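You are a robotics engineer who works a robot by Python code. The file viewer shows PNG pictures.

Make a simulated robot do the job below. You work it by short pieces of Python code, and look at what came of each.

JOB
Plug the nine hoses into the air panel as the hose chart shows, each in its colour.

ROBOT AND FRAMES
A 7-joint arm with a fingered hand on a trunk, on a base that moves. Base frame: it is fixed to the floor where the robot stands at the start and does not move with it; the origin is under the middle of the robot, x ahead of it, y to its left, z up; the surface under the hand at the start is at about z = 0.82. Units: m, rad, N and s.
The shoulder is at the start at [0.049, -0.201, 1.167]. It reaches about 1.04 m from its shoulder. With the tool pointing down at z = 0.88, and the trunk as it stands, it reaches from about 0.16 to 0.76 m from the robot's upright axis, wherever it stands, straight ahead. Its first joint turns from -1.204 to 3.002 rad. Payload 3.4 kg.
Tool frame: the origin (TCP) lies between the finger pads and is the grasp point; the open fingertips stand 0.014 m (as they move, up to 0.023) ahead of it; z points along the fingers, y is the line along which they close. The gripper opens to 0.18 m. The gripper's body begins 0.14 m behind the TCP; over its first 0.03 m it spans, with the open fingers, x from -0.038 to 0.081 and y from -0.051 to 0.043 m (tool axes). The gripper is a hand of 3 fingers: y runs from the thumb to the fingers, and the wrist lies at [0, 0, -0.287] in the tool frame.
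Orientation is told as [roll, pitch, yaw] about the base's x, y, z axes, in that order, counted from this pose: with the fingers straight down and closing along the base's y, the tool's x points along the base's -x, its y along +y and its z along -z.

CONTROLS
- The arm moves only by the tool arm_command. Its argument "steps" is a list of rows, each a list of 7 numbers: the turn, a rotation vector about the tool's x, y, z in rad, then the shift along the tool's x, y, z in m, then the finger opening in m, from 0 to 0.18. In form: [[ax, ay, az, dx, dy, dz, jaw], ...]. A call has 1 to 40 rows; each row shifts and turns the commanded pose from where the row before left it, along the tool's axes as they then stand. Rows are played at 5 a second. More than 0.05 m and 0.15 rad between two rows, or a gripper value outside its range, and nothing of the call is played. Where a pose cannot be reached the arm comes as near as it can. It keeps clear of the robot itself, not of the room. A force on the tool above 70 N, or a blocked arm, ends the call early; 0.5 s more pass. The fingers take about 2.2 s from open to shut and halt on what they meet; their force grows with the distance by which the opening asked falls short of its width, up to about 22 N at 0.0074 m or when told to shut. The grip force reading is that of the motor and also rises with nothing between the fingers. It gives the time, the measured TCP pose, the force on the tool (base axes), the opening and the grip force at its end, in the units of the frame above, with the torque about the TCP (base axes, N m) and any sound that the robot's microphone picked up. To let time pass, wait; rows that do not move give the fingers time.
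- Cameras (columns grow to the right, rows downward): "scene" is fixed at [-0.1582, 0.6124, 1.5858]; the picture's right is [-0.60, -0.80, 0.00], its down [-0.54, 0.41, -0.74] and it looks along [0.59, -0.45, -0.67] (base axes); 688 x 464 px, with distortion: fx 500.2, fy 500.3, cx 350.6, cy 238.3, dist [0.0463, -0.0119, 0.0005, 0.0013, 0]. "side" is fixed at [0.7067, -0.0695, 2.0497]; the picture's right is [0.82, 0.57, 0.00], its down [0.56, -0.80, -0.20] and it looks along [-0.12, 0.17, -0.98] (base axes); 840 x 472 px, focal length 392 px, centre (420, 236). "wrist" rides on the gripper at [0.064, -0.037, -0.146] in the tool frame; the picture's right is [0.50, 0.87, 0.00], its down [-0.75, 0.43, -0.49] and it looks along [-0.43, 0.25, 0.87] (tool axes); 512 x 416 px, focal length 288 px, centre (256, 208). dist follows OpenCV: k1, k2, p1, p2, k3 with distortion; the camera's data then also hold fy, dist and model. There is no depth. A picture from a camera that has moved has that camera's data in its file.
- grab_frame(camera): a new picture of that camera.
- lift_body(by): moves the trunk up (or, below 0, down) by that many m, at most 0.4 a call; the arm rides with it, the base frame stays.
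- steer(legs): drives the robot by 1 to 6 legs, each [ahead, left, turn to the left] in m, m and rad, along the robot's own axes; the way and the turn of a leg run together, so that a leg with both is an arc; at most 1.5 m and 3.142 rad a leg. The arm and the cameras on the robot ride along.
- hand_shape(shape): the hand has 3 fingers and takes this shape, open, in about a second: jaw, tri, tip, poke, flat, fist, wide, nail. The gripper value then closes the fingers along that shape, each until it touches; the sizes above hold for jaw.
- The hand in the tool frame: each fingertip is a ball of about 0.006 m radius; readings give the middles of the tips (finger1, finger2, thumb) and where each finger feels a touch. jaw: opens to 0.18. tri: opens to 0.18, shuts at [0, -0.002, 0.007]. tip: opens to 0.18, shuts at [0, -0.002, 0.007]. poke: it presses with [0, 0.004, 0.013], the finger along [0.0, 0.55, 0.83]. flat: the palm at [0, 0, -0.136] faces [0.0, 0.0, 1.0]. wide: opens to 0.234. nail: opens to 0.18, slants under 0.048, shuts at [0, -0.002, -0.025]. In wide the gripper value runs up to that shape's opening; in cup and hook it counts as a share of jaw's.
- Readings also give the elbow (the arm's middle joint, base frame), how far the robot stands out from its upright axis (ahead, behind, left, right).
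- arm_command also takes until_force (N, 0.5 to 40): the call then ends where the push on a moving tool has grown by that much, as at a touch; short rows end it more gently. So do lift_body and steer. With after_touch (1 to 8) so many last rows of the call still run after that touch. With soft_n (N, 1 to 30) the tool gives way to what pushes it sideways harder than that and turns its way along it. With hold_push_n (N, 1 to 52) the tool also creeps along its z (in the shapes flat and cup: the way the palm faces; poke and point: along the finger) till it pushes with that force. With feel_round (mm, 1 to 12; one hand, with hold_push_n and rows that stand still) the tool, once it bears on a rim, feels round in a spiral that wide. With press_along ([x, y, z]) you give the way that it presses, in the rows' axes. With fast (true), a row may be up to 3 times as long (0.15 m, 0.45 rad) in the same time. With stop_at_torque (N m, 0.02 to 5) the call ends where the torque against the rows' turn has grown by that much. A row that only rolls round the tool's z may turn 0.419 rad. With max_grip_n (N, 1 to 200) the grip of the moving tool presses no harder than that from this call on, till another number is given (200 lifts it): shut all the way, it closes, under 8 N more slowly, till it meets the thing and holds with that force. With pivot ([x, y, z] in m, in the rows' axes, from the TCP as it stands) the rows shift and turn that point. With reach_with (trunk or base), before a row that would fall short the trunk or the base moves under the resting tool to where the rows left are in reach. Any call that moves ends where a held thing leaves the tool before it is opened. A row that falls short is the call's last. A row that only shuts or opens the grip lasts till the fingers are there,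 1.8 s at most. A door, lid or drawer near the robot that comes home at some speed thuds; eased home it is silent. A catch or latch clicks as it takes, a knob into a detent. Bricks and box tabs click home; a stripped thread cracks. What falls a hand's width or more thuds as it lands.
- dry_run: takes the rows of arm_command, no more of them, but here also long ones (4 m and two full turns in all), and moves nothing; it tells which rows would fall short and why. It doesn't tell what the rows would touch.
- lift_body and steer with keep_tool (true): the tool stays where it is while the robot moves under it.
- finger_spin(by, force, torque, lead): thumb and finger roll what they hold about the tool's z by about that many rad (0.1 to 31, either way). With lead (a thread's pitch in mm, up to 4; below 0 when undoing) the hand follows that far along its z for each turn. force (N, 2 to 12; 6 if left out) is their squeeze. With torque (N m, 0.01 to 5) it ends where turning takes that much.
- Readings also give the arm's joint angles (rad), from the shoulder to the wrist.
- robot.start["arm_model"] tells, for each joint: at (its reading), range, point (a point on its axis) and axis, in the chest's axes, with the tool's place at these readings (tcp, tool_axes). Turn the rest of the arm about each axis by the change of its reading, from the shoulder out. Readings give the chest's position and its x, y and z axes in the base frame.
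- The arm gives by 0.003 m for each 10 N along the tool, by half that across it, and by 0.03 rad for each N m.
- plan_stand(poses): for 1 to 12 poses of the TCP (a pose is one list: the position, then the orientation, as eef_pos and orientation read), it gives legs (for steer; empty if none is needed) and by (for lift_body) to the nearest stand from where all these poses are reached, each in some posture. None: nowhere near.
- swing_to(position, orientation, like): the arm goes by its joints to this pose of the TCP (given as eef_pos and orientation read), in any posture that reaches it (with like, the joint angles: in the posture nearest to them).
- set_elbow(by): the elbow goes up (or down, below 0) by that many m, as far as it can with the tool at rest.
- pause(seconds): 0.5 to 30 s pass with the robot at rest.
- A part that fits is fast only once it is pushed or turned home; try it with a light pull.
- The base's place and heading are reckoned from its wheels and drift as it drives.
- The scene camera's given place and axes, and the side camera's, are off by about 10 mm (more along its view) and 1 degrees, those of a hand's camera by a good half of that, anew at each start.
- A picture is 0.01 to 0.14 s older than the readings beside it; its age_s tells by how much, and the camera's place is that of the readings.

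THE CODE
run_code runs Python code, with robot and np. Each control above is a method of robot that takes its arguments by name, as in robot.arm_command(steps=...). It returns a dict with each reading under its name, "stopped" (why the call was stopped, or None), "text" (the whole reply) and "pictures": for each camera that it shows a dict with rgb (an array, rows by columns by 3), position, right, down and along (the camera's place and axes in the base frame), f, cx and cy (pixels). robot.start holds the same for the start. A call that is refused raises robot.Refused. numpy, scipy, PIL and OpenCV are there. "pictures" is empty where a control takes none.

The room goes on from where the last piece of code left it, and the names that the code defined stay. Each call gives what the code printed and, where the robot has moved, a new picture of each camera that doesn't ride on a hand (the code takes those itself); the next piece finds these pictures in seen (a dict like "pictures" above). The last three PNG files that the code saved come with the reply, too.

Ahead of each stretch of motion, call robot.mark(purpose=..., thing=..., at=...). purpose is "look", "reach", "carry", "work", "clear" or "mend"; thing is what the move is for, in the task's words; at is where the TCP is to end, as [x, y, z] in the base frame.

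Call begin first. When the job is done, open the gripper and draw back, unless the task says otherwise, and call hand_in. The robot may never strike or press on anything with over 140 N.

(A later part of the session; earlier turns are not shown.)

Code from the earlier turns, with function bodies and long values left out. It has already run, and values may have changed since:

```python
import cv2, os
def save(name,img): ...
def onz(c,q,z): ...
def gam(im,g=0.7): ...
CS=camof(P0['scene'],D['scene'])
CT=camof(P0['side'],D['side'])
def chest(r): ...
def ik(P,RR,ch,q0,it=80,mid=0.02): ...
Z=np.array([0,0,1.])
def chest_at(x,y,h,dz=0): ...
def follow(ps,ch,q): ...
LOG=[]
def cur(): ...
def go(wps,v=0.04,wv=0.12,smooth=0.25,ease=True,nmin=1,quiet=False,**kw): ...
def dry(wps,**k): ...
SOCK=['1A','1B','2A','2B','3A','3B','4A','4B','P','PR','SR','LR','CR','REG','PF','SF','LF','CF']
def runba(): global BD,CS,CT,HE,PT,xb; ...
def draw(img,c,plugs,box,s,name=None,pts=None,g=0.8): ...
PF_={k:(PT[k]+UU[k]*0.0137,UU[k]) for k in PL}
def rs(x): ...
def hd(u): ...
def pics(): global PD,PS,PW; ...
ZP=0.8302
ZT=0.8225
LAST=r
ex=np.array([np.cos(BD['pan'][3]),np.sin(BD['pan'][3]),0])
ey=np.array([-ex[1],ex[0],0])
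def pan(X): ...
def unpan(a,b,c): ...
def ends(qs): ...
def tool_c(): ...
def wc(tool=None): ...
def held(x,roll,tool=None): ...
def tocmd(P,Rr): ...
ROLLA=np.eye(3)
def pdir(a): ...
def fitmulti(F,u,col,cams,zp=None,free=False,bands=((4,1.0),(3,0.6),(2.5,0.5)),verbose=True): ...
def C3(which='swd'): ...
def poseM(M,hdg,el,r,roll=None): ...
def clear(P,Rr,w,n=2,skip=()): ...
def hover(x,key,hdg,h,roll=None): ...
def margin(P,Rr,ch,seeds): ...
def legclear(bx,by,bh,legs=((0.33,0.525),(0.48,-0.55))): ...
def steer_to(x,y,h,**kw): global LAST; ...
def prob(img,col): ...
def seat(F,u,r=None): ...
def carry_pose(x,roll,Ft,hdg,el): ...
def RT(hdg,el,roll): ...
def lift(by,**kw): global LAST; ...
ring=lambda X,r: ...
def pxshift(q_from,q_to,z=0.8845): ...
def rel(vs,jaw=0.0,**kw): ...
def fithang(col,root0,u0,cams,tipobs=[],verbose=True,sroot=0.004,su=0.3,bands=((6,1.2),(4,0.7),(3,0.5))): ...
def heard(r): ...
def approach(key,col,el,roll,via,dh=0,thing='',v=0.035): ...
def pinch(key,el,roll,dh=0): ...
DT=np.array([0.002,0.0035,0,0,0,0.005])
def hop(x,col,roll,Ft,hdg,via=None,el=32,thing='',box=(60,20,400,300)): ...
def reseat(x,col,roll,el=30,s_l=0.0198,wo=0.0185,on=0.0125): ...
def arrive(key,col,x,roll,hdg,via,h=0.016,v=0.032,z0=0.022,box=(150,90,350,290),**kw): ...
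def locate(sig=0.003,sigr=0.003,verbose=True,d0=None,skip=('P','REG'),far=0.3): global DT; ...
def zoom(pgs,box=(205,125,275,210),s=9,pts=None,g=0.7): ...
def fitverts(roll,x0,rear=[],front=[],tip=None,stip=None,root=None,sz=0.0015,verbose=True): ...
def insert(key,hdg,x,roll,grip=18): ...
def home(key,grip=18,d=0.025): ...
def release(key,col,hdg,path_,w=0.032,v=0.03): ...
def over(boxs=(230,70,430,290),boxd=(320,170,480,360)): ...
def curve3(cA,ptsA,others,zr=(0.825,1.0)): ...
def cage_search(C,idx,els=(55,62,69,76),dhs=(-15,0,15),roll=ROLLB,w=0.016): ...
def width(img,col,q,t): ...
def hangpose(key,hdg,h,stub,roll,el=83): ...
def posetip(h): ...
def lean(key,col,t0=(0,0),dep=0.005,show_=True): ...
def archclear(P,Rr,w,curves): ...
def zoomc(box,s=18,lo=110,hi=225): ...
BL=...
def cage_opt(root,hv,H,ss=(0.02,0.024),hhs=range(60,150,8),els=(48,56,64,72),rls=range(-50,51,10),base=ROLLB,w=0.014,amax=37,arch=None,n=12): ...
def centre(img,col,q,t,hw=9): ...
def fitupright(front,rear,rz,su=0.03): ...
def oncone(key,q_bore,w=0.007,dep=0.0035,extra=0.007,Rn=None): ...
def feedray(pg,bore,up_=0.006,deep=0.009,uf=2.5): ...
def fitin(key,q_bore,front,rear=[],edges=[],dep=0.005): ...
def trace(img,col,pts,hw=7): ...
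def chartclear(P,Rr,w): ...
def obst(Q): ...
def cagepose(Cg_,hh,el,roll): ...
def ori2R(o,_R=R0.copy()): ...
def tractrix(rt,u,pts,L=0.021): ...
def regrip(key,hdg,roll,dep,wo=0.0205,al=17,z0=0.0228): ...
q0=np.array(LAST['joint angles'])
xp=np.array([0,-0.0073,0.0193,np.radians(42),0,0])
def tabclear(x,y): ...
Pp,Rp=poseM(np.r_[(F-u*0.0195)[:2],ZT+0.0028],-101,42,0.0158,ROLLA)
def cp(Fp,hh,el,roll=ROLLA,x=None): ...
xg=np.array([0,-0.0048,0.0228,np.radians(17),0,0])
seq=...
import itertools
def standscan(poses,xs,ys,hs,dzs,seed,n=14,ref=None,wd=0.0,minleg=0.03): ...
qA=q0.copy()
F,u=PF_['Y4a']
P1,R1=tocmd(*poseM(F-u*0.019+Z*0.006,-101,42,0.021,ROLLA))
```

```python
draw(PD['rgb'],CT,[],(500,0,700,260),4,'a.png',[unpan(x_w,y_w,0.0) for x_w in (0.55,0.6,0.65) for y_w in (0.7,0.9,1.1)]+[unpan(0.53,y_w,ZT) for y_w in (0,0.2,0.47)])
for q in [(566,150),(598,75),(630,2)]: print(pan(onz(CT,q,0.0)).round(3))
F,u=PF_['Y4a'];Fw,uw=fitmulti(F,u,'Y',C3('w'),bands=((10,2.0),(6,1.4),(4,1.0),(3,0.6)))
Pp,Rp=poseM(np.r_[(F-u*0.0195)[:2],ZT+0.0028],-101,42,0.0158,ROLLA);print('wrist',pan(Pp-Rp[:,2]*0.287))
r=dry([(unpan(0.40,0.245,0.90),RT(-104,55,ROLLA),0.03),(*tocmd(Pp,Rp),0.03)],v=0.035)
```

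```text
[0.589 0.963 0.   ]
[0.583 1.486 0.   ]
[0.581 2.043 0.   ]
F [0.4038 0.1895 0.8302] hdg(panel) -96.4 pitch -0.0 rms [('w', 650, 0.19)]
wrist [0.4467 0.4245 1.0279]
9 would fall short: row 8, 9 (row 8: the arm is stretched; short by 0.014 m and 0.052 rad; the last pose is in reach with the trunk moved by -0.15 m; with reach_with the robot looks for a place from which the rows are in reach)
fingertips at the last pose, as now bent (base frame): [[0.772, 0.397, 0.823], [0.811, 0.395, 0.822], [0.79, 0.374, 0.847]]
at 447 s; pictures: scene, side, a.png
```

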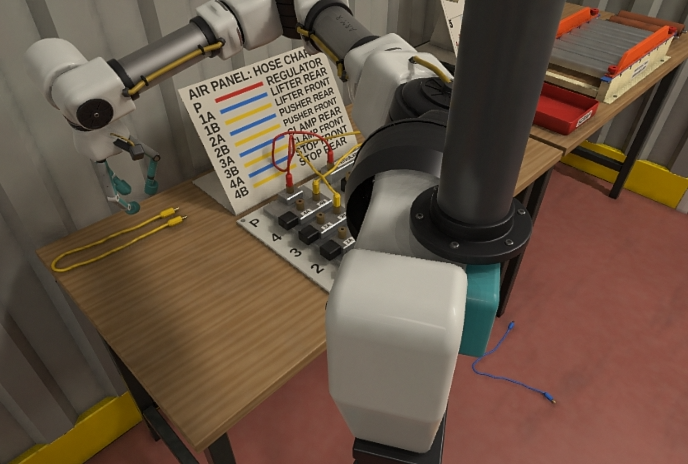

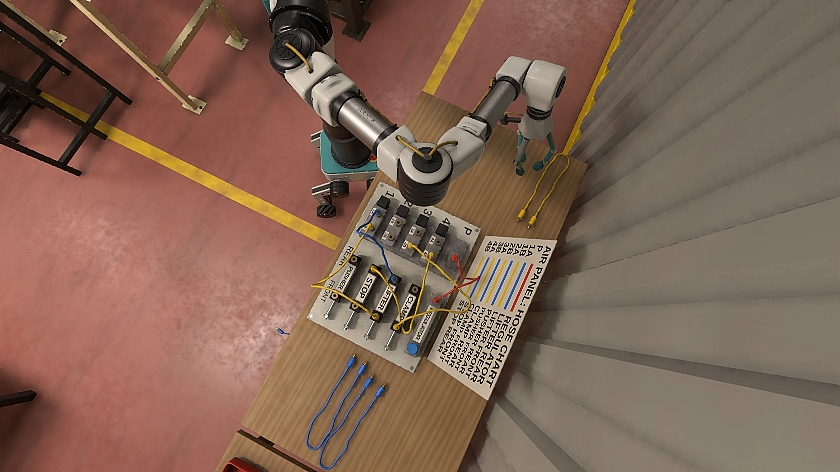

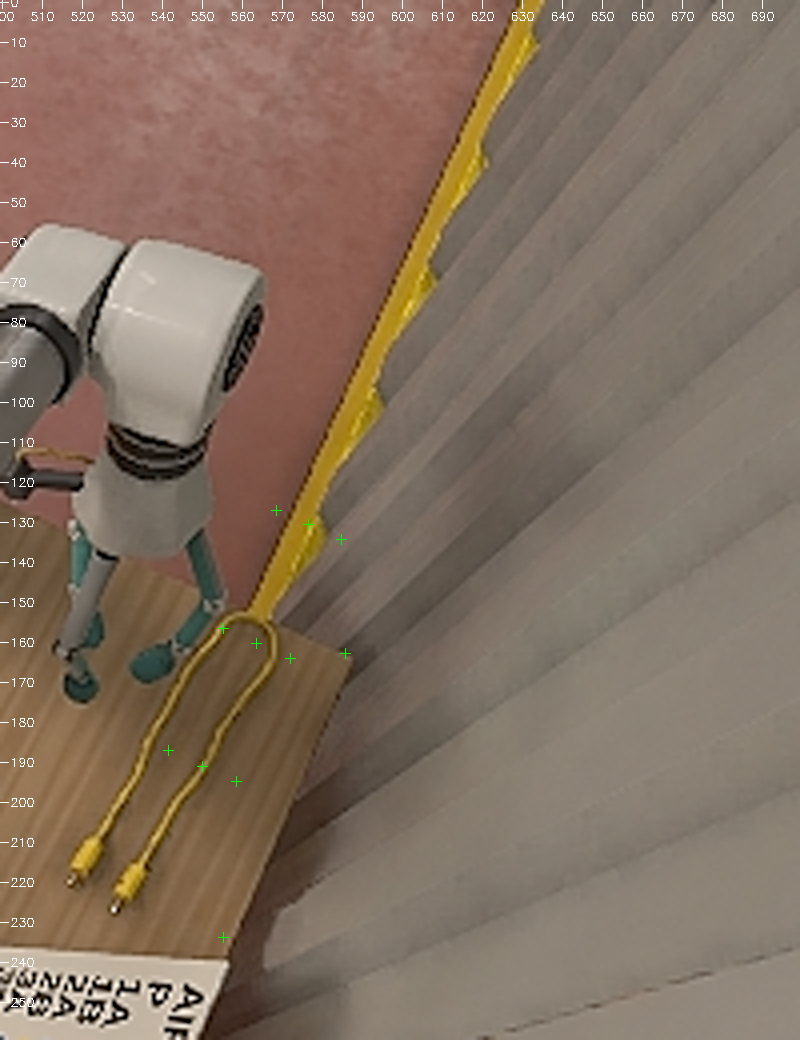

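```python
Fs_,us_=fitmulti(F,u,'Y',C3('sd'))
F,u=Fw,uw;PF_['Y4a']=(F,u)
for el,dh in ((42,0),(44,0),(44,4),(46,4)):
    Pp,Rp=poseM(np.r_[(F-u*0.0195)[:2],ZT+0.0028],hd(u)-hd(ex)+dh,el,0.0158,ROLLA)
    print(el,dh,[ (margin(*tocmd(Pp,Rp),(chest(LAST)[0]+Z*dz,chest(LAST)[1]),[np.array(LAST['joint angles'])])) for dz in (0,-0.05)])
    r=dry([(unpan(0.40,0.24,0.90),RT(-100,55,ROLLA),0.03),(*tocmd(Pp,Rp),0.03)],v=0.035)
```

```text
F [0.4033 0.1959 0.8302] hdg(panel) -99.3 pitch -0.0 rms [('s', 124, 0.38), ('d', 86, 0.33)]
42 0 [(0.28, array([ 1.2801,  0.2279, -2.0606,  0.4229,  1.4209, -1.723 , -0.6625])), (0.21, array([ 1.4353,  0.3681, -2.1049,  0.7575,  1.4791, -1.7922, -0.5276]))]
9 every row is in reach
fingertips at the last pose, as now bent (base frame): [[0.773, 0.389, 0.823], [0.812, 0.39, 0.822], [0.793, 0.368, 0.847]]
44 0 [(0.29, array([ 1.3271,  0.3106, -2.0563,  0.5944,  1.4391, -1.7159, -0.5834])), (0.24, array([ 1.4614,  0.4047, -2.107 ,  0.824 ,  1.4975, -1.7707, -0.5013]))]
9 every row is in reach
fingertips at the last pose, as now bent (base frame): [[0.773, 0.39, 0.823], [0.812, 0.39, 0.822], [0.793, 0.367, 0.847]]
44 4 [(0.31, array([ 1.3658,  0.3839, -2.0729,  0.783 ,  1.4117, -1.7007, -0.5305])), (0.25, array([ 1.4861,  0.4495, -2.1155,  0.947 ,  1.4625, -1.7525, -0.4841]))]
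9 every row is in reach
fingertips at the last pose, as now bent (base frame): [[0.773, 0.388, 0.823], [0.812, 0.391, 0.822], [0.794, 0.367, 0.847]]
46 4 [(0.33, array([ 1.3883,  0.4205, -2.0723,  0.8457,  1.4254, -1.6806, -0.5089])), (0.28, array([ 1.5041,  0.4788, -2.1111,  0.9909,  1.4723, -1.7319, -0.4718]))]
9 every row is in reach
fingertips at the last pose, as now bent (base frame): [[0.773, 0.388, 0.823], [0.812, 0.391, 0.822], [0.794, 0.366, 0.846]]
at 447 s; pictures: scene, side
```

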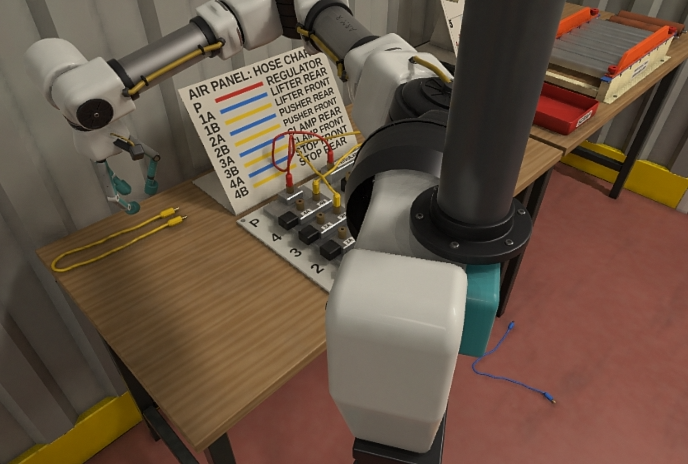

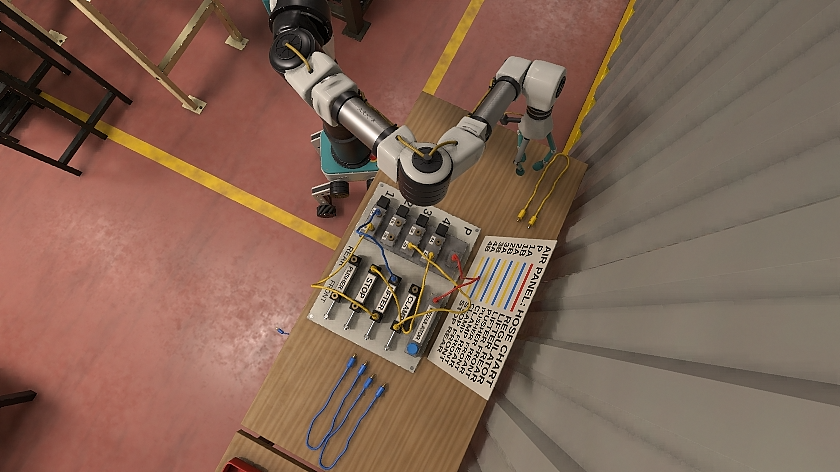

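```python
DT[:2]+=(Fs_-Fw)[:2];PF_['Y4a']=(Fs_,pdir(-97.3));print(DT)
F,u=approach('Y4a','Y',45,ROLLA,[(unpan(0.385,0.25,0.92),RT(-100,62,ROLLA),0.03)],dh=1,thing='last yellow hose, front plug',v=0.03)
```

```text
[ 0.0012  0.0096 -0.0002  0.0002 -0.      0.0085]
10 every row is in reach
fingertips at the last pose, as now bent (base frame): [[0.773, 0.387, 0.836], [0.812, 0.388, 0.835], [0.793, 0.365, 0.859]]
err [-0.8 -1.8 -0.9] [-0.3, -0.2, -0.2] [1.417, 0.394, -2.131, 0.792, 1.511, -1.703, -0.497]
F [0.401  0.1972 0.8302] hdg(panel) -97.4 pitch 0.0 rms [('w', 906, 0.23)]
  moved [-2.3  1.3  0. ]
at 450 s; pictures: scene, side, a.png, b.png
```

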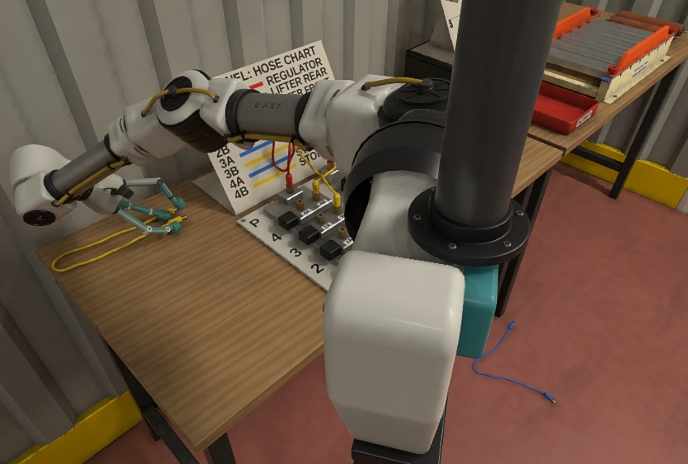

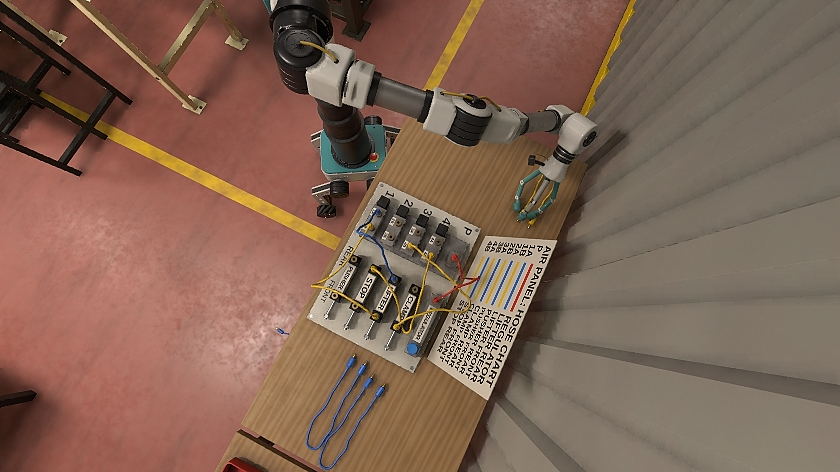

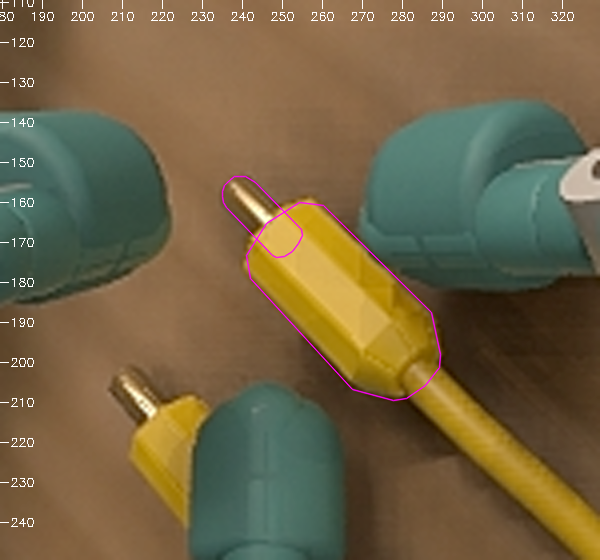

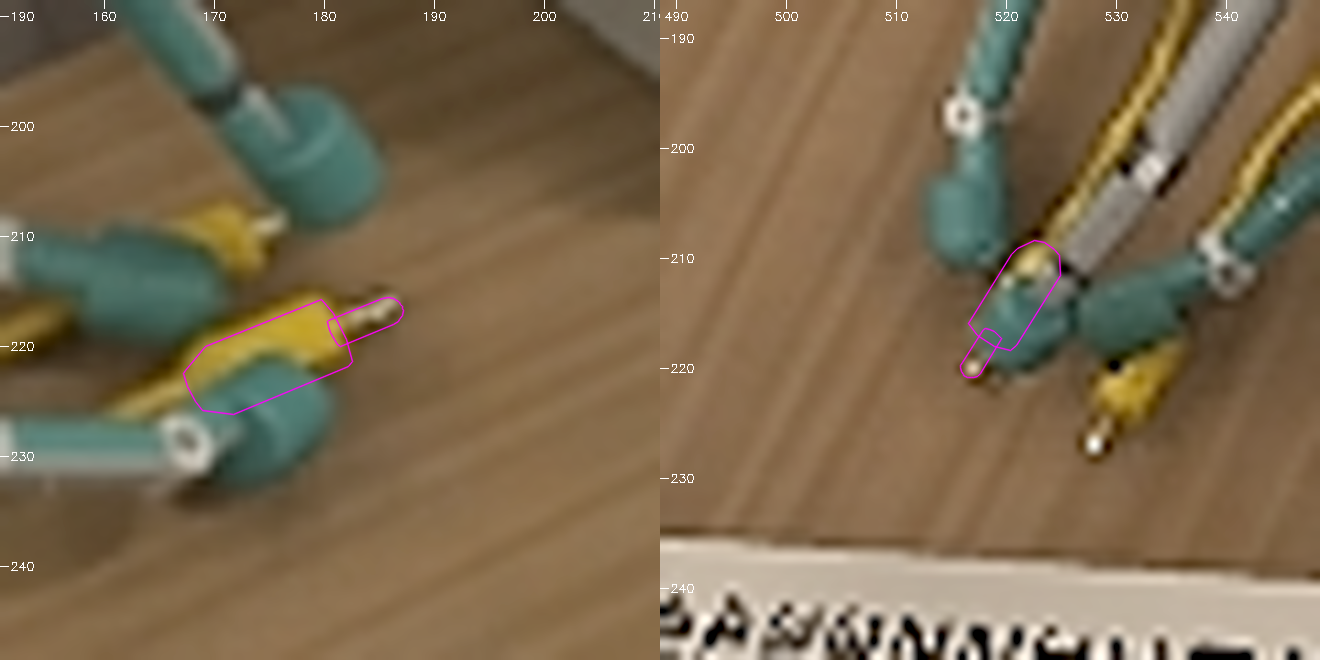

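```python
xh=pinch('Y4a',44,ROLLA);J=0.012
Ph,Rhv=tocmd(*hover(xp,'2B',105,0.016,ROLLA))
robot.mark(purpose='carry',thing='yellow hose plug to socket 2B',at=[float(v) for v in Ph])
a0,A0=cur()
w=[(a0+Z*0.02-ex*0.003,A0,J),(*carry_pose(xh,ROLLA,unpan(0.375,0.215,0.90),-108,60),J),(*carry_pose(xh,ROLLA,unpan(0.33,0.26,0.945),-135,85),J)]
r=dry(w,v=0.025,wv=0.1);assert 'every row' in r['text']
r=go(w,v=0.025,wv=0.1,quiet=True);print(r['gripper_width'],r['grasp_force'],r['contact_force'],r['fingertips'],[l for l in r['text'].split('\n') if 'touch' in l],r['joint angles'])
pics();zoom([held(xh,ROLLA)],box=(215,135,305,225),s=8,g=0.7)
```

```text
down F [-0.4, -0.7, 1.3]
  s [21.5 21.5  3.7] d [  3.4   3.3 -14.8] lat [ 14.2 -14.2  -0.2]
pinch 0.0144 3.8 [-0.4, 0.8, 1.0] ['touch: [[0.0067, 0.0051, 0.0056], [-0.008, 0.0057, 0.0075], [-0.0007, -0.0069, 0.0095]]']
  s [19.8 21.1  9.3] d [  1.9   2.1 -10.6] lat [ 12.1 -11.6  -0. ]
13 every row is in reach
fingertips at the last pose, as now bent (base frame): [[0.712, 0.441, 0.956], [0.731, 0.427, 0.956], [0.712, 0.421, 0.958]]
0.0136 4.0 [-0.3, 0.0, -0.2] [[0.0116, 0.0066, 0.0068], [-0.0123, 0.0077, 0.0067], [-0.0001, -0.0102, 0.0057]] ['touch: [[0.0071, 0.0061, 0.0067], [-0.0078, 0.0074, 0.0071], [-0.0011, -0.0056, 0.0104]]'] [1.721, 1.014, -1.852, 1.691, 1.653, -1.477, 0.405]
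at 458 s; pictures: scene, side, a.png
```

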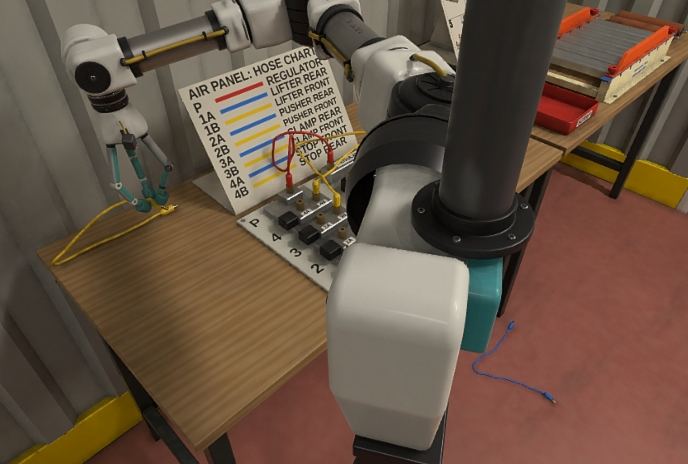

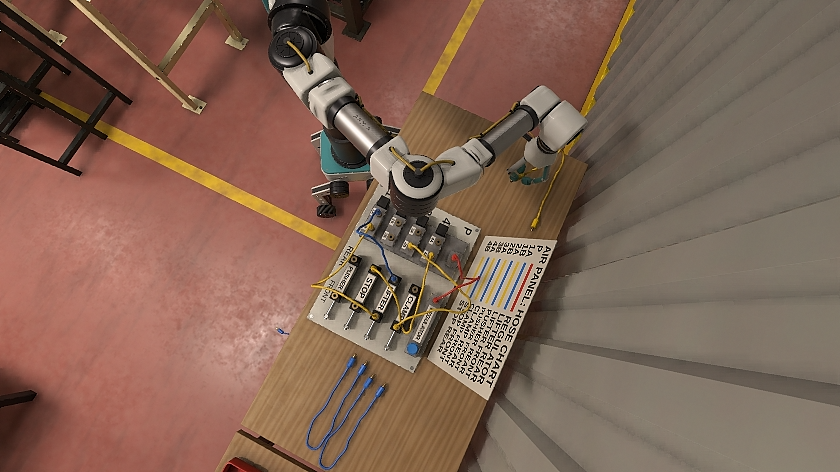

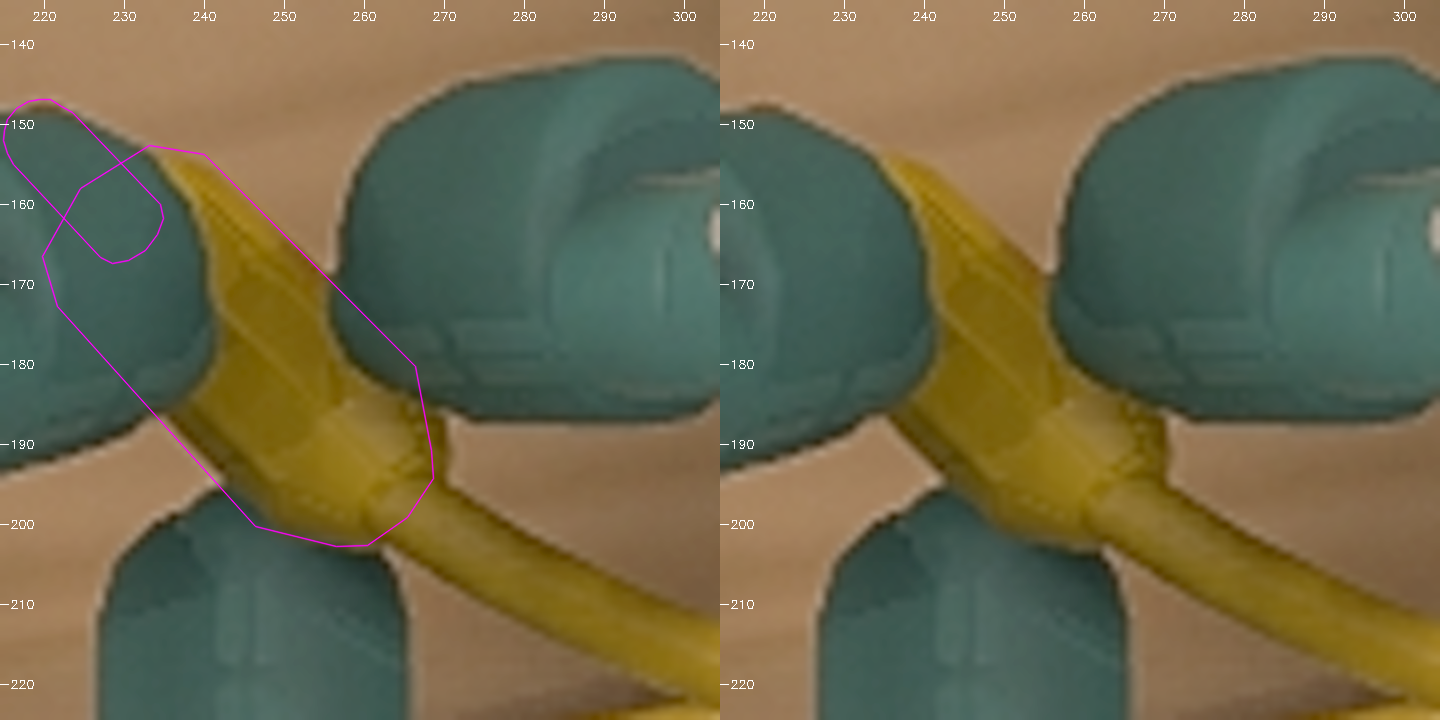

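```python
qs_=np.array([1.4,1.3,-2.0,2.0,0.8,-1.5,2.0])
for t_ in (105,125):
    print(t_);o2=standscan([hover(xp,'2B',t_,0.03,ROLLA),hover(xp,'2B',t_,-0.008,ROLLA),hover(xg,'2B',t_,-0.015,ROLLA),(unpan(0.2,0.12,0.97),RT(70,80,ROLLA)),cp((0.42,0.23,0.83),40,44)],(-0.1,-0.05,0.0),(0.42,0.48,0.54),(-0.1,0.1,0.3),(0.14,0.22),qs_,wd=0.15,n=7)
print(LAST['trunk travel left (down, up)'],LAST['chest position'])
```

```text
105
0.36 (-0.1, 0.54, 0.3, 0.22) [0.48, 0.51, 0.64, 0.57, 0.56] [ 1.34  1.38 -1.97  2.03  0.6  -1.51  2.45]
0.35 (-0.1, 0.48, 0.3, 0.22) [0.39, 0.43, 0.57, 0.44, 0.7] [ 1.36  1.27 -1.97  2.07  0.65 -1.62  2.54]
0.35 (-0.05, 0.54, 0.1, 0.22) [0.42, 0.47, 0.58, 0.51, 0.78] [ 1.37  1.19 -1.98  2.08  0.57 -1.59  2.45]
0.33 (-0.1, 0.54, 0.1, 0.14) [0.38, 0.42, 0.64, 0.59, 0.62] [ 1.61  1.17 -2.02  2.06  0.74 -1.63  2.32]
0.32 (-0.1, 0.54, 0.3, 0.14) [0.36, 0.41, 0.54, 0.55, 0.66] [ 1.54  1.47 -1.98  2.16  0.69 -1.63  2.33]
0.32 (0.0, 0.54, -0.1, 0.22) [0.37, 0.41, 0.54, 0.47, 0.64] [ 1.38  1.01 -2.01  2.11  0.54 -1.64  2.44]
0.31 (-0.05, 0.54, 0.3, 0.22) [0.35, 0.42, 0.49, 0.48, 0.66] [ 1.27  1.46 -1.96  2.17  0.53 -1.55  2.51]
125
0.35 (-0.1, 0.54, 0.3, 0.22) [0.39, 0.47, 0.59, 0.57, 0.56] [ 1.24  1.53 -1.97  2.12  0.32 -1.27  2.24]
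0.3 (-0.1, 0.48, 0.3, 0.22) [0.34, 0.42, 0.52, 0.44, 0.7] [ 1.25  1.42 -1.96  2.17  0.35 -1.42  2.31]
0.3 (-0.05, 0.54, 0.1, 0.22) [0.35, 0.43, 0.54, 0.51, 0.77] [ 1.26  1.36 -1.96  2.16  0.28 -1.36  2.2 ]
0.29 (-0.1, 0.54, 0.1, 0.14) [0.34, 0.4, 0.58, 0.59, 0.62] [ 1.49  1.35 -1.94  2.17  0.49 -1.42  2.03]
0.28 (-0.1, 0.42, 0.3, 0.22) [0.31, 0.39, 0.47, 0.33, 0.56] [ 1.28  1.29 -1.98  2.2   0.4  -1.55  2.38]
0.27 (0.0, 0.54, -0.1, 0.22) [0.32, 0.4, 0.5, 0.47, 0.64] [ 1.26  1.19 -1.96  2.19  0.25 -1.42  2.14]
0.26 (-0.05, 0.48, 0.1, 0.22) [0.3, 0.38, 0.47, 0.38, 0.55] [ 1.27  1.23 -1.97  2.21  0.32 -1.5   2.27]
[-0.394, 0.149] [0.0419, 0.3831, 1.293]
at 458 s; pictures: none, as the robot has not moved
```

```python
lift(0.085)
r=steer_to(-0.07,0.53,0.15);print(pan(cur()[0]),[l for l in r['text'].split('\n') if 'touch' in l])
pics();locate(sig=0.008,sigr=0.01)
save('a.png',draw(PW['rgb'],wc(),[held(xh,ROLLA)],(0,0,512,416),2,None,[PT[k] for k in SOCK]))
save('b.png',draw(PD['rgb'],CT,[],(300,130,600,360),4))
```

```text
lift [0.718, 0.4298, 0.9801] [-0.083, 0.003, -0.655] [0.0418, 0.3831, 1.293] the held thing left the tool; the commanded pose is now the measured one 0.0117 0.0
t 466.1 p [0.5542, 0.2395, 0.9801] o [-0.083, 0.001, -1.16] F [-0.7, 0.7, -0.1] T [-0.02, 0.01, 0.0] w 0.0118 g 0.1 stop None
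  q [1.74, 1.018, -1.836, 1.695, 1.663, -1.506, 0.405] tips [[0.0097, 0.0063, 0.007], [-0.0096, 0.0067, 0.0073], [-0.0004, -0.0122, 0.0073]]
base [-0.0735, 0.529, 0.157]
[0.1455 0.0937 0.9801] []
DT [-0.9  3.  -0.2  0.1 -0.1  6. ] {'2A': 0.2, '3A': 0.2}
at 466 s; pictures: scene, side, a.png, b.png
```

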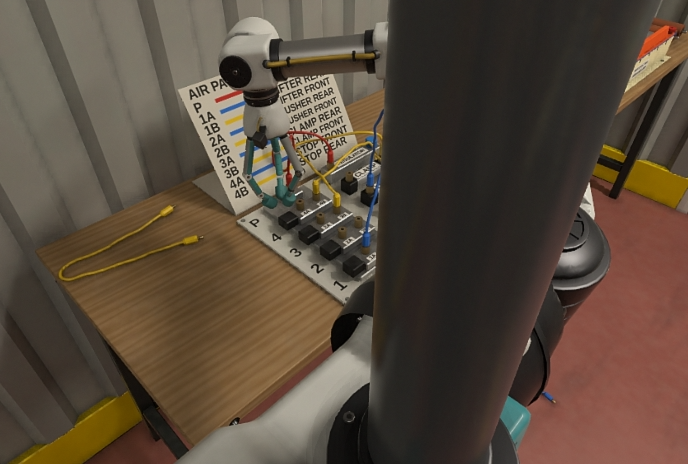

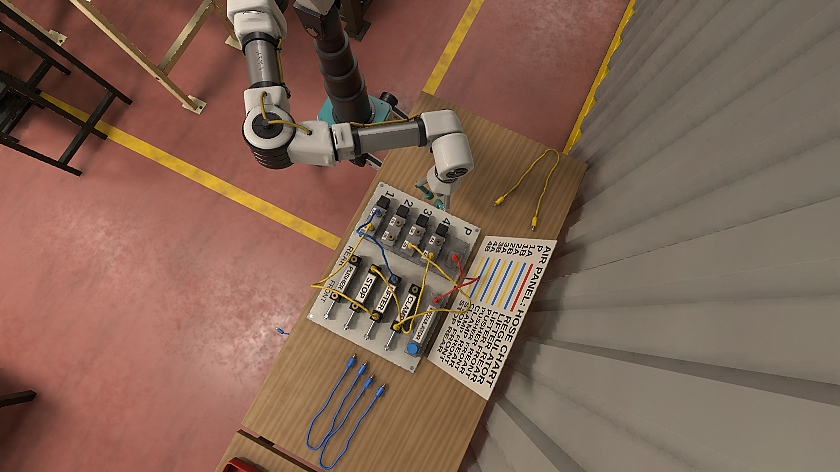

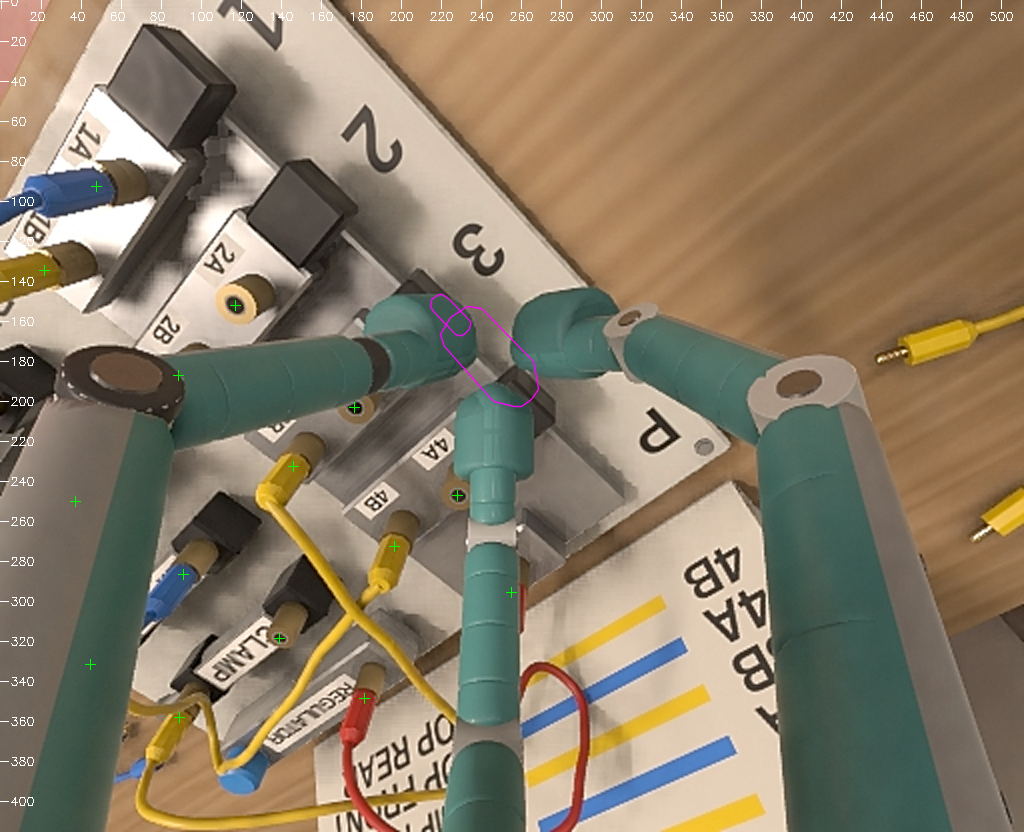

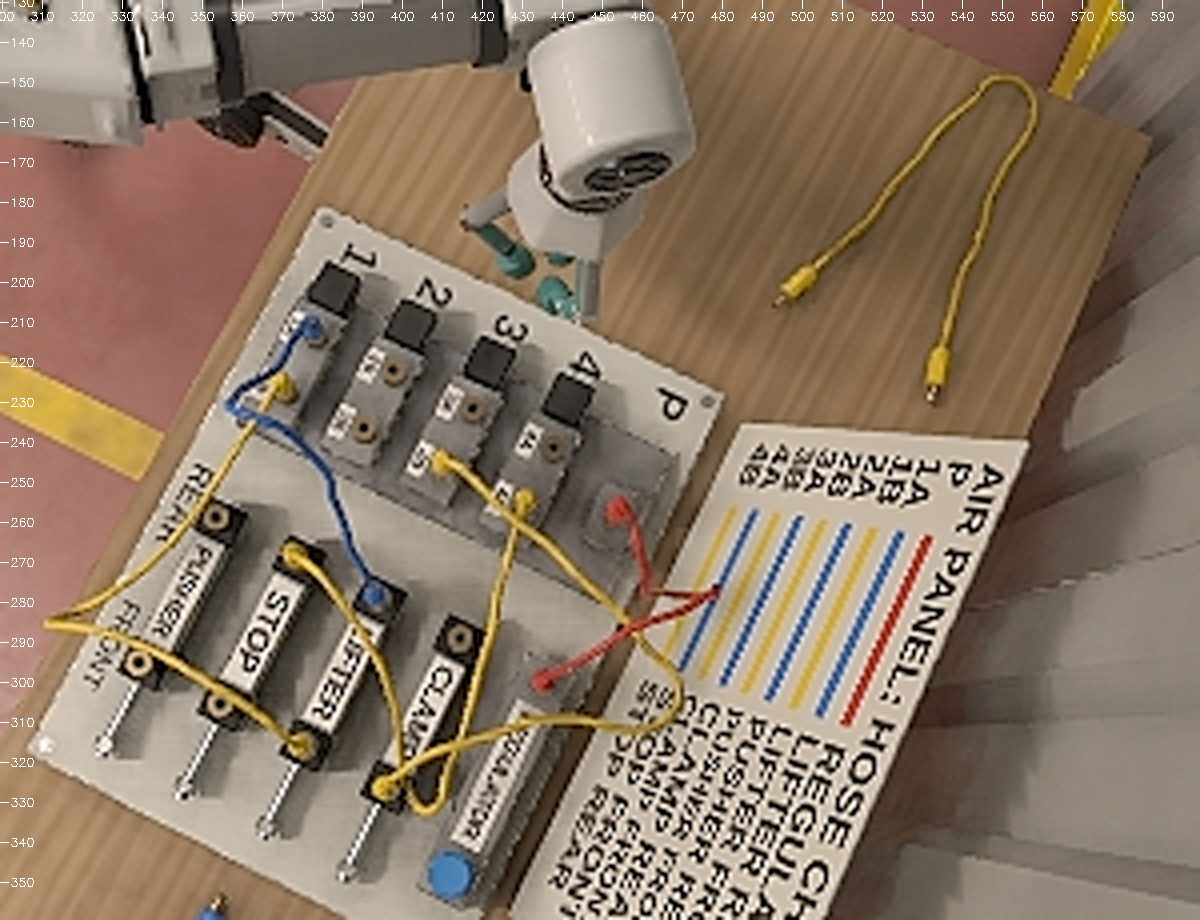

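```python
F0=ends([(CS,(197,238.5)),(CT,(496,202.5))]);print(F0)
F0=onz(CT,(496,203),ZP);Rr_=onz(CT,(503,197),ZP);u0=F0-Rr_;u0/=np.linalg.norm(u0)
F,u=fitmulti(F0,u0,'Y',C3('sd'),bands=((6,1.4),(4,1.0),(3,0.6),(2.5,0.5)))
F,u=fitmulti(F,u,'Y',C3('swd'),bands=((6,1.4),(4,1.0),(3,0.6),(2.5,0.5)));PF_['Y4a']=(F,u)
hh=hd(u)-hd(ex)
Pp,Rp=poseM(np.r_[(F-u*0.0195)[:2],ZT+0.0028],hh+3,44,0.0158,ROLLA)
def reseatpose(x_,roll=ROLLA,hh=-90,y_=0.0975): 
    M=unpan(x_,y_,ZT+0.0042)-pdir(hh)*0.0198;return poseM(M,hh,30,0.0138,roll)
print(clear(*reseatpose(0.27),0.02,3,skip=('table',)),clear(*reseatpose(0.24),0.02,3,skip=('table',)))
o1=standscan([(Pp,Rp),reseatpose(0.26,hh=-88)],(-0.07,-0.03,0,0.03),(0.42,0.53,0.62,0.7),(0.2,0.35,0.5,0.65),(0.13,0.2),np.array([1.4,0.32,-2.07,0.6,1.47,-1.75,-0.54]),wd=0.3)
print(pan(BL).round(3))
```

```text
(array([0.7059, 0.3785, 0.8305]), [np.float64(3.710412908190895e-05), np.float64(3.7104129082131705e-05)])
F [0.3195 0.2074 0.8302] hdg(panel) -106.8 pitch 0.0 rms [('s', 133, 0.29), ('d', 85, 0.31)]
F [0.3179 0.2086 0.8302] hdg(panel) -110.6 pitch -0.0 rms [('s', 132, 0.28), ('w', 674, 0.2), ('d', 86, 0.32)]
[(1.8, 'plate', 'f2', 0), (42.5, 'chart', 'f2', 0), (53.9, 'manifold', 'th', 0)] [(1.8, 'plate', 'f2', 0), (48.9, 'coil3', 'th', 0), (53.9, 'manifold', 'th', 0)]
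0.34 (-0.07, 0.62, 0.65, 0.2) [0.48, 0.42] [ 1.25  0.67 -2.    0.7   1.39 -1.53 -0.57]
0.32 (-0.03, 0.7, 0.5, 0.2) [0.48, 0.43] [ 1.29  0.72 -2.01  0.95  1.28 -1.53 -0.5 ]
0.31 (-0.07, 0.7, 0.65, 0.13) [0.42, 0.41] [ 1.41  0.96 -2.02  1.06  1.3  -1.59 -0.54]
0.31 (-0.07, 0.7, 0.65, 0.2) [0.54, 0.52] [ 1.23  0.82 -1.98  0.8   1.33 -1.47 -0.6 ]
0.31 (-0.03, 0.7, 0.65, 0.2) [0.5, 0.47] [ 1.27  0.96 -2.    1.11  1.28 -1.51 -0.42]
0.31 (0, 0.7, 0.5, 0.2) [0.45, 0.39] [ 1.32  0.81 -2.02  1.15  1.25 -1.56 -0.38]
0.31 (0, 0.7, 0.65, 0.2) [0.48, 0.44] [ 1.28  1.03 -2.01  1.28  1.26 -1.53 -0.33]
0.3 (-0.07, 0.7, 0.35, 0.13) [0.44, 0.37] [ 1.35  0.39 -2.02  0.51  1.3  -1.57 -0.79]
0.3 (0.03, 0.7, 0.65, 0.2) [0.46, 0.41] [ 1.29  1.09 -2.01  1.42  1.23 -1.55 -0.24]
0.29 (-0.07, 0.7, 0.5, 0.13) [0.41, 0.37] [ 1.4   0.71 -2.03  0.88  1.31 -1.59 -0.62]
0.27 (-0.03, 0.7, 0.65, 0.13) [0.38, 0.36] [ 1.44  1.07 -2.04  1.3   1.27 -1.62 -0.4 ]
0.26 (0.03, 0.7, 0.5, 0.2) [0.43, 0.35] [ 1.33  0.88 -2.04  1.31  1.23 -1.58 -0.29]
0.25 (-0.03, 0.7, 0.2, 0.13) [0.38, 0.31] [ 1.4   0.31 -2.04  0.71  1.27 -1.62 -0.68]
0.24 (-0.07, 0.62, 0.5, 0.13) [0.37, 0.29] [ 1.41  0.55 -2.04  0.77  1.37 -1.64 -0.59]
[[ 0.136 -0.16   0.915]
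 [ 0.125 -0.15   0.99 ]
 [ 0.09  -0.115  1.09 ]
 [ 0.045 -0.08   1.143]
 [ 0.02  -0.075  1.12 ]
 [ 0.012 -0.05   1.03 ]
 [ 0.003 -0.02   0.96 ]
 [ 0.     0.     0.915]]
at 466 s; pictures: none, as the robot has not moved
```

```python
PF_['Y4a']=(unpan(0.3195,0.2074,ZP),pdir(-108.5))
P1,R1=tocmd(*poseM(F-u*0.019+Z*0.006,-107,44,0.021,ROLLA))
robot.mark(purpose='mend',thing='yellow hose plug that slipped: pick it up again',at=[float(v) for v in P1])
lift(0.065);r=steer_to(-0.07,0.62,0.6);print(pan(cur()[0]));assert not r['stopped']
pics();F,u=PF_['Y4a'];Fw,uw=fitmulti(F,u,'Y',C3('w'),bands=((14,3.0),(10,2.0),(6,1.4),(4,1.0),(3,0.6)))
save('a.png',draw(PW['rgb'],wc(),[(Fw,uw)],(0,0,512,416),2,None,[PT[k] for k in SOCK]))
```

```text
lift [0.5532, 0.2394, 0.9954] [-0.083, 0.003, -1.16] [-0.0591, 0.5262, 1.2927] None 0.0118 0.1
t 470.1 p [0.6211, 0.6216, 0.9949] o [-0.083, 0.003, -0.727] F [0.6, -0.4, 0.6] T [-0.02, -0.03, 0.01] w 0.0118 g 0.1 stop None
  q [1.759, 1.021, -1.82, 1.698, 1.677, -1.538, 0.407] tips [[0.0097, 0.0063, 0.007], [-0.0096, 0.0067, 0.0073], [-0.0004, -0.0122, 0.0073]]
base [-0.0644, 0.6245, 0.59]
[0.2677 0.4619 0.9949]
F [0.3183 0.2112 0.8302] hdg(panel) -105.9 pitch -0.0 rms [('w', 285, 0.24)]
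at 470 s; pictures: scene, side, a.png
```

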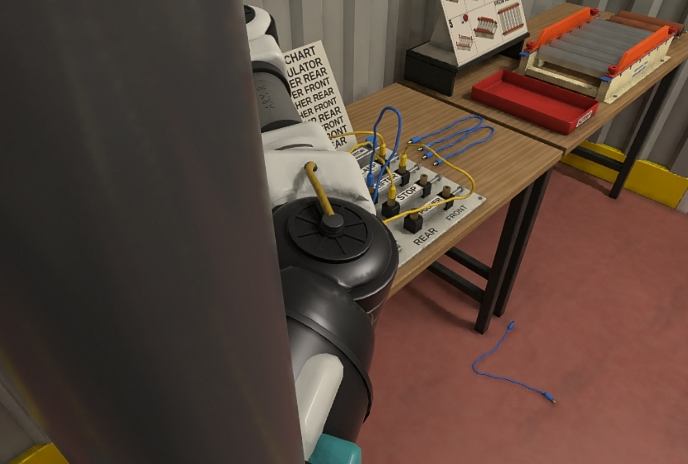

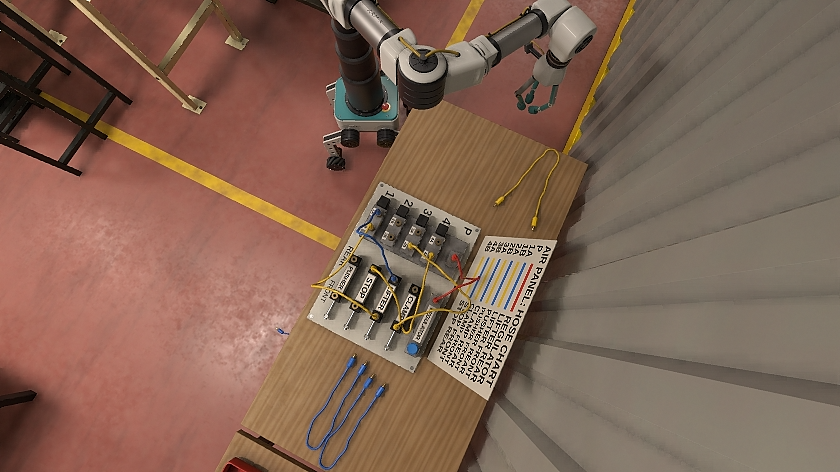

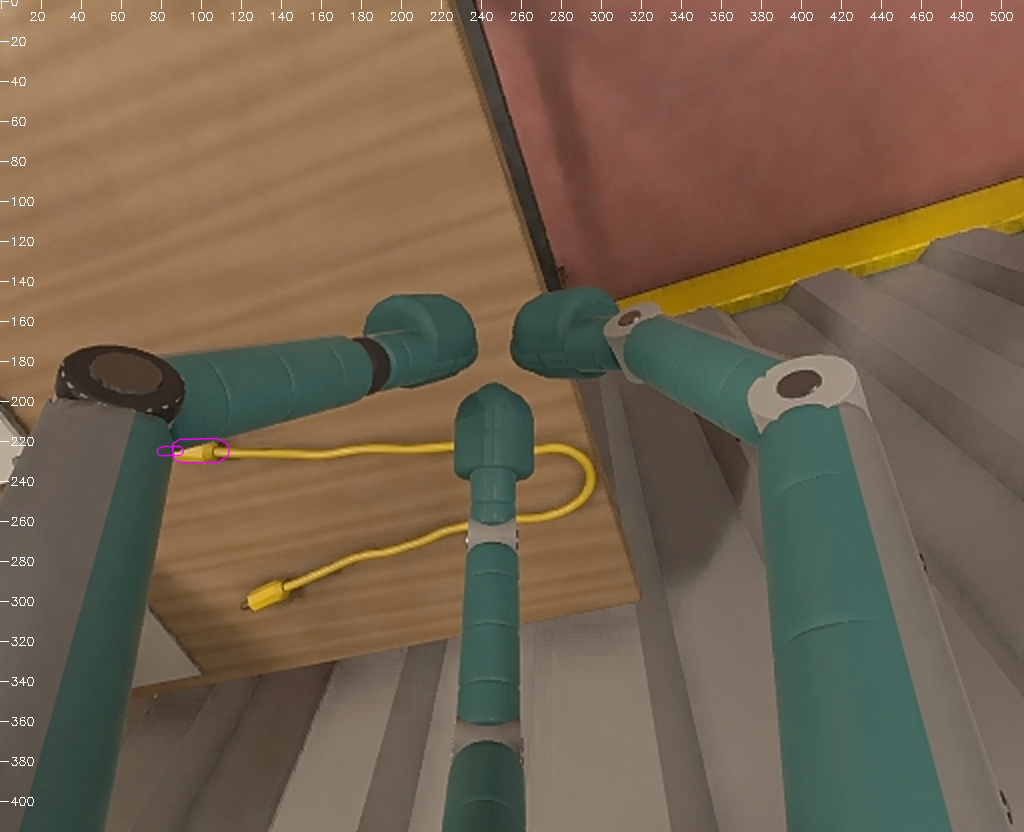

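```python
print(LOG[-2]['text']);print(LAST['chest position'],LAST['trunk travel left (down, up)'])
PSR=PS;PDR=PD
draw(PS['rgb'],CS,[],(340,90,510,270),7,'a.png',[PT[k] for k in ('PR','PF','SF','SR','LF','LR','CF')],g=0.7)
draw(PD['rgb'],CT,[],(295,200,415,340),9,'b.png',[PT[k] for k in ('PR','PF','SF','SR','LF','LR','CF')],g=0.7)
```

```text
clock: 467.8
eef_pos: [0.5532, 0.2394, 0.9954]
orientation: [-0.083, 0.003, -1.16]
contact_force: [-0.1, -0.3, 0.3]
wrist_torque: [0.01, 0.02, 0.04]
gripper_width: 0.0118
grasp_force: 0.1
shape: tip
fingertips: [[0.0097, 0.0063, 0.007], [-0.0096, 0.0067, 0.0073], [-0.0004, -0.0122, 0.0073]]
joint angles: [1.759, 1.021, -1.82, 1.696, 1.677, -1.538, 0.405]
elbow: [0.2567, 0.0658, 1.324]
out of reach, approached as far as the arm can: row 1
trunk travel left (down, up): [-0.399, 0.144]
robot x, y, heading: [-0.0734, 0.5287, 0.157]
stands out: [0.647, 0.276, 0.267, 0.597]
chest position: [-0.0591, 0.5262, 1.2927]
chest axes: [[0.9877, 0.1554, -0.0181], [-0.1554, 0.9878, 0.0052], [0.0187, -0.0023, 0.9998]]
[-0.0548, 0.6235, 1.2929] [-0.399, 0.144]
at 470 s; pictures: a.png, b.png
```

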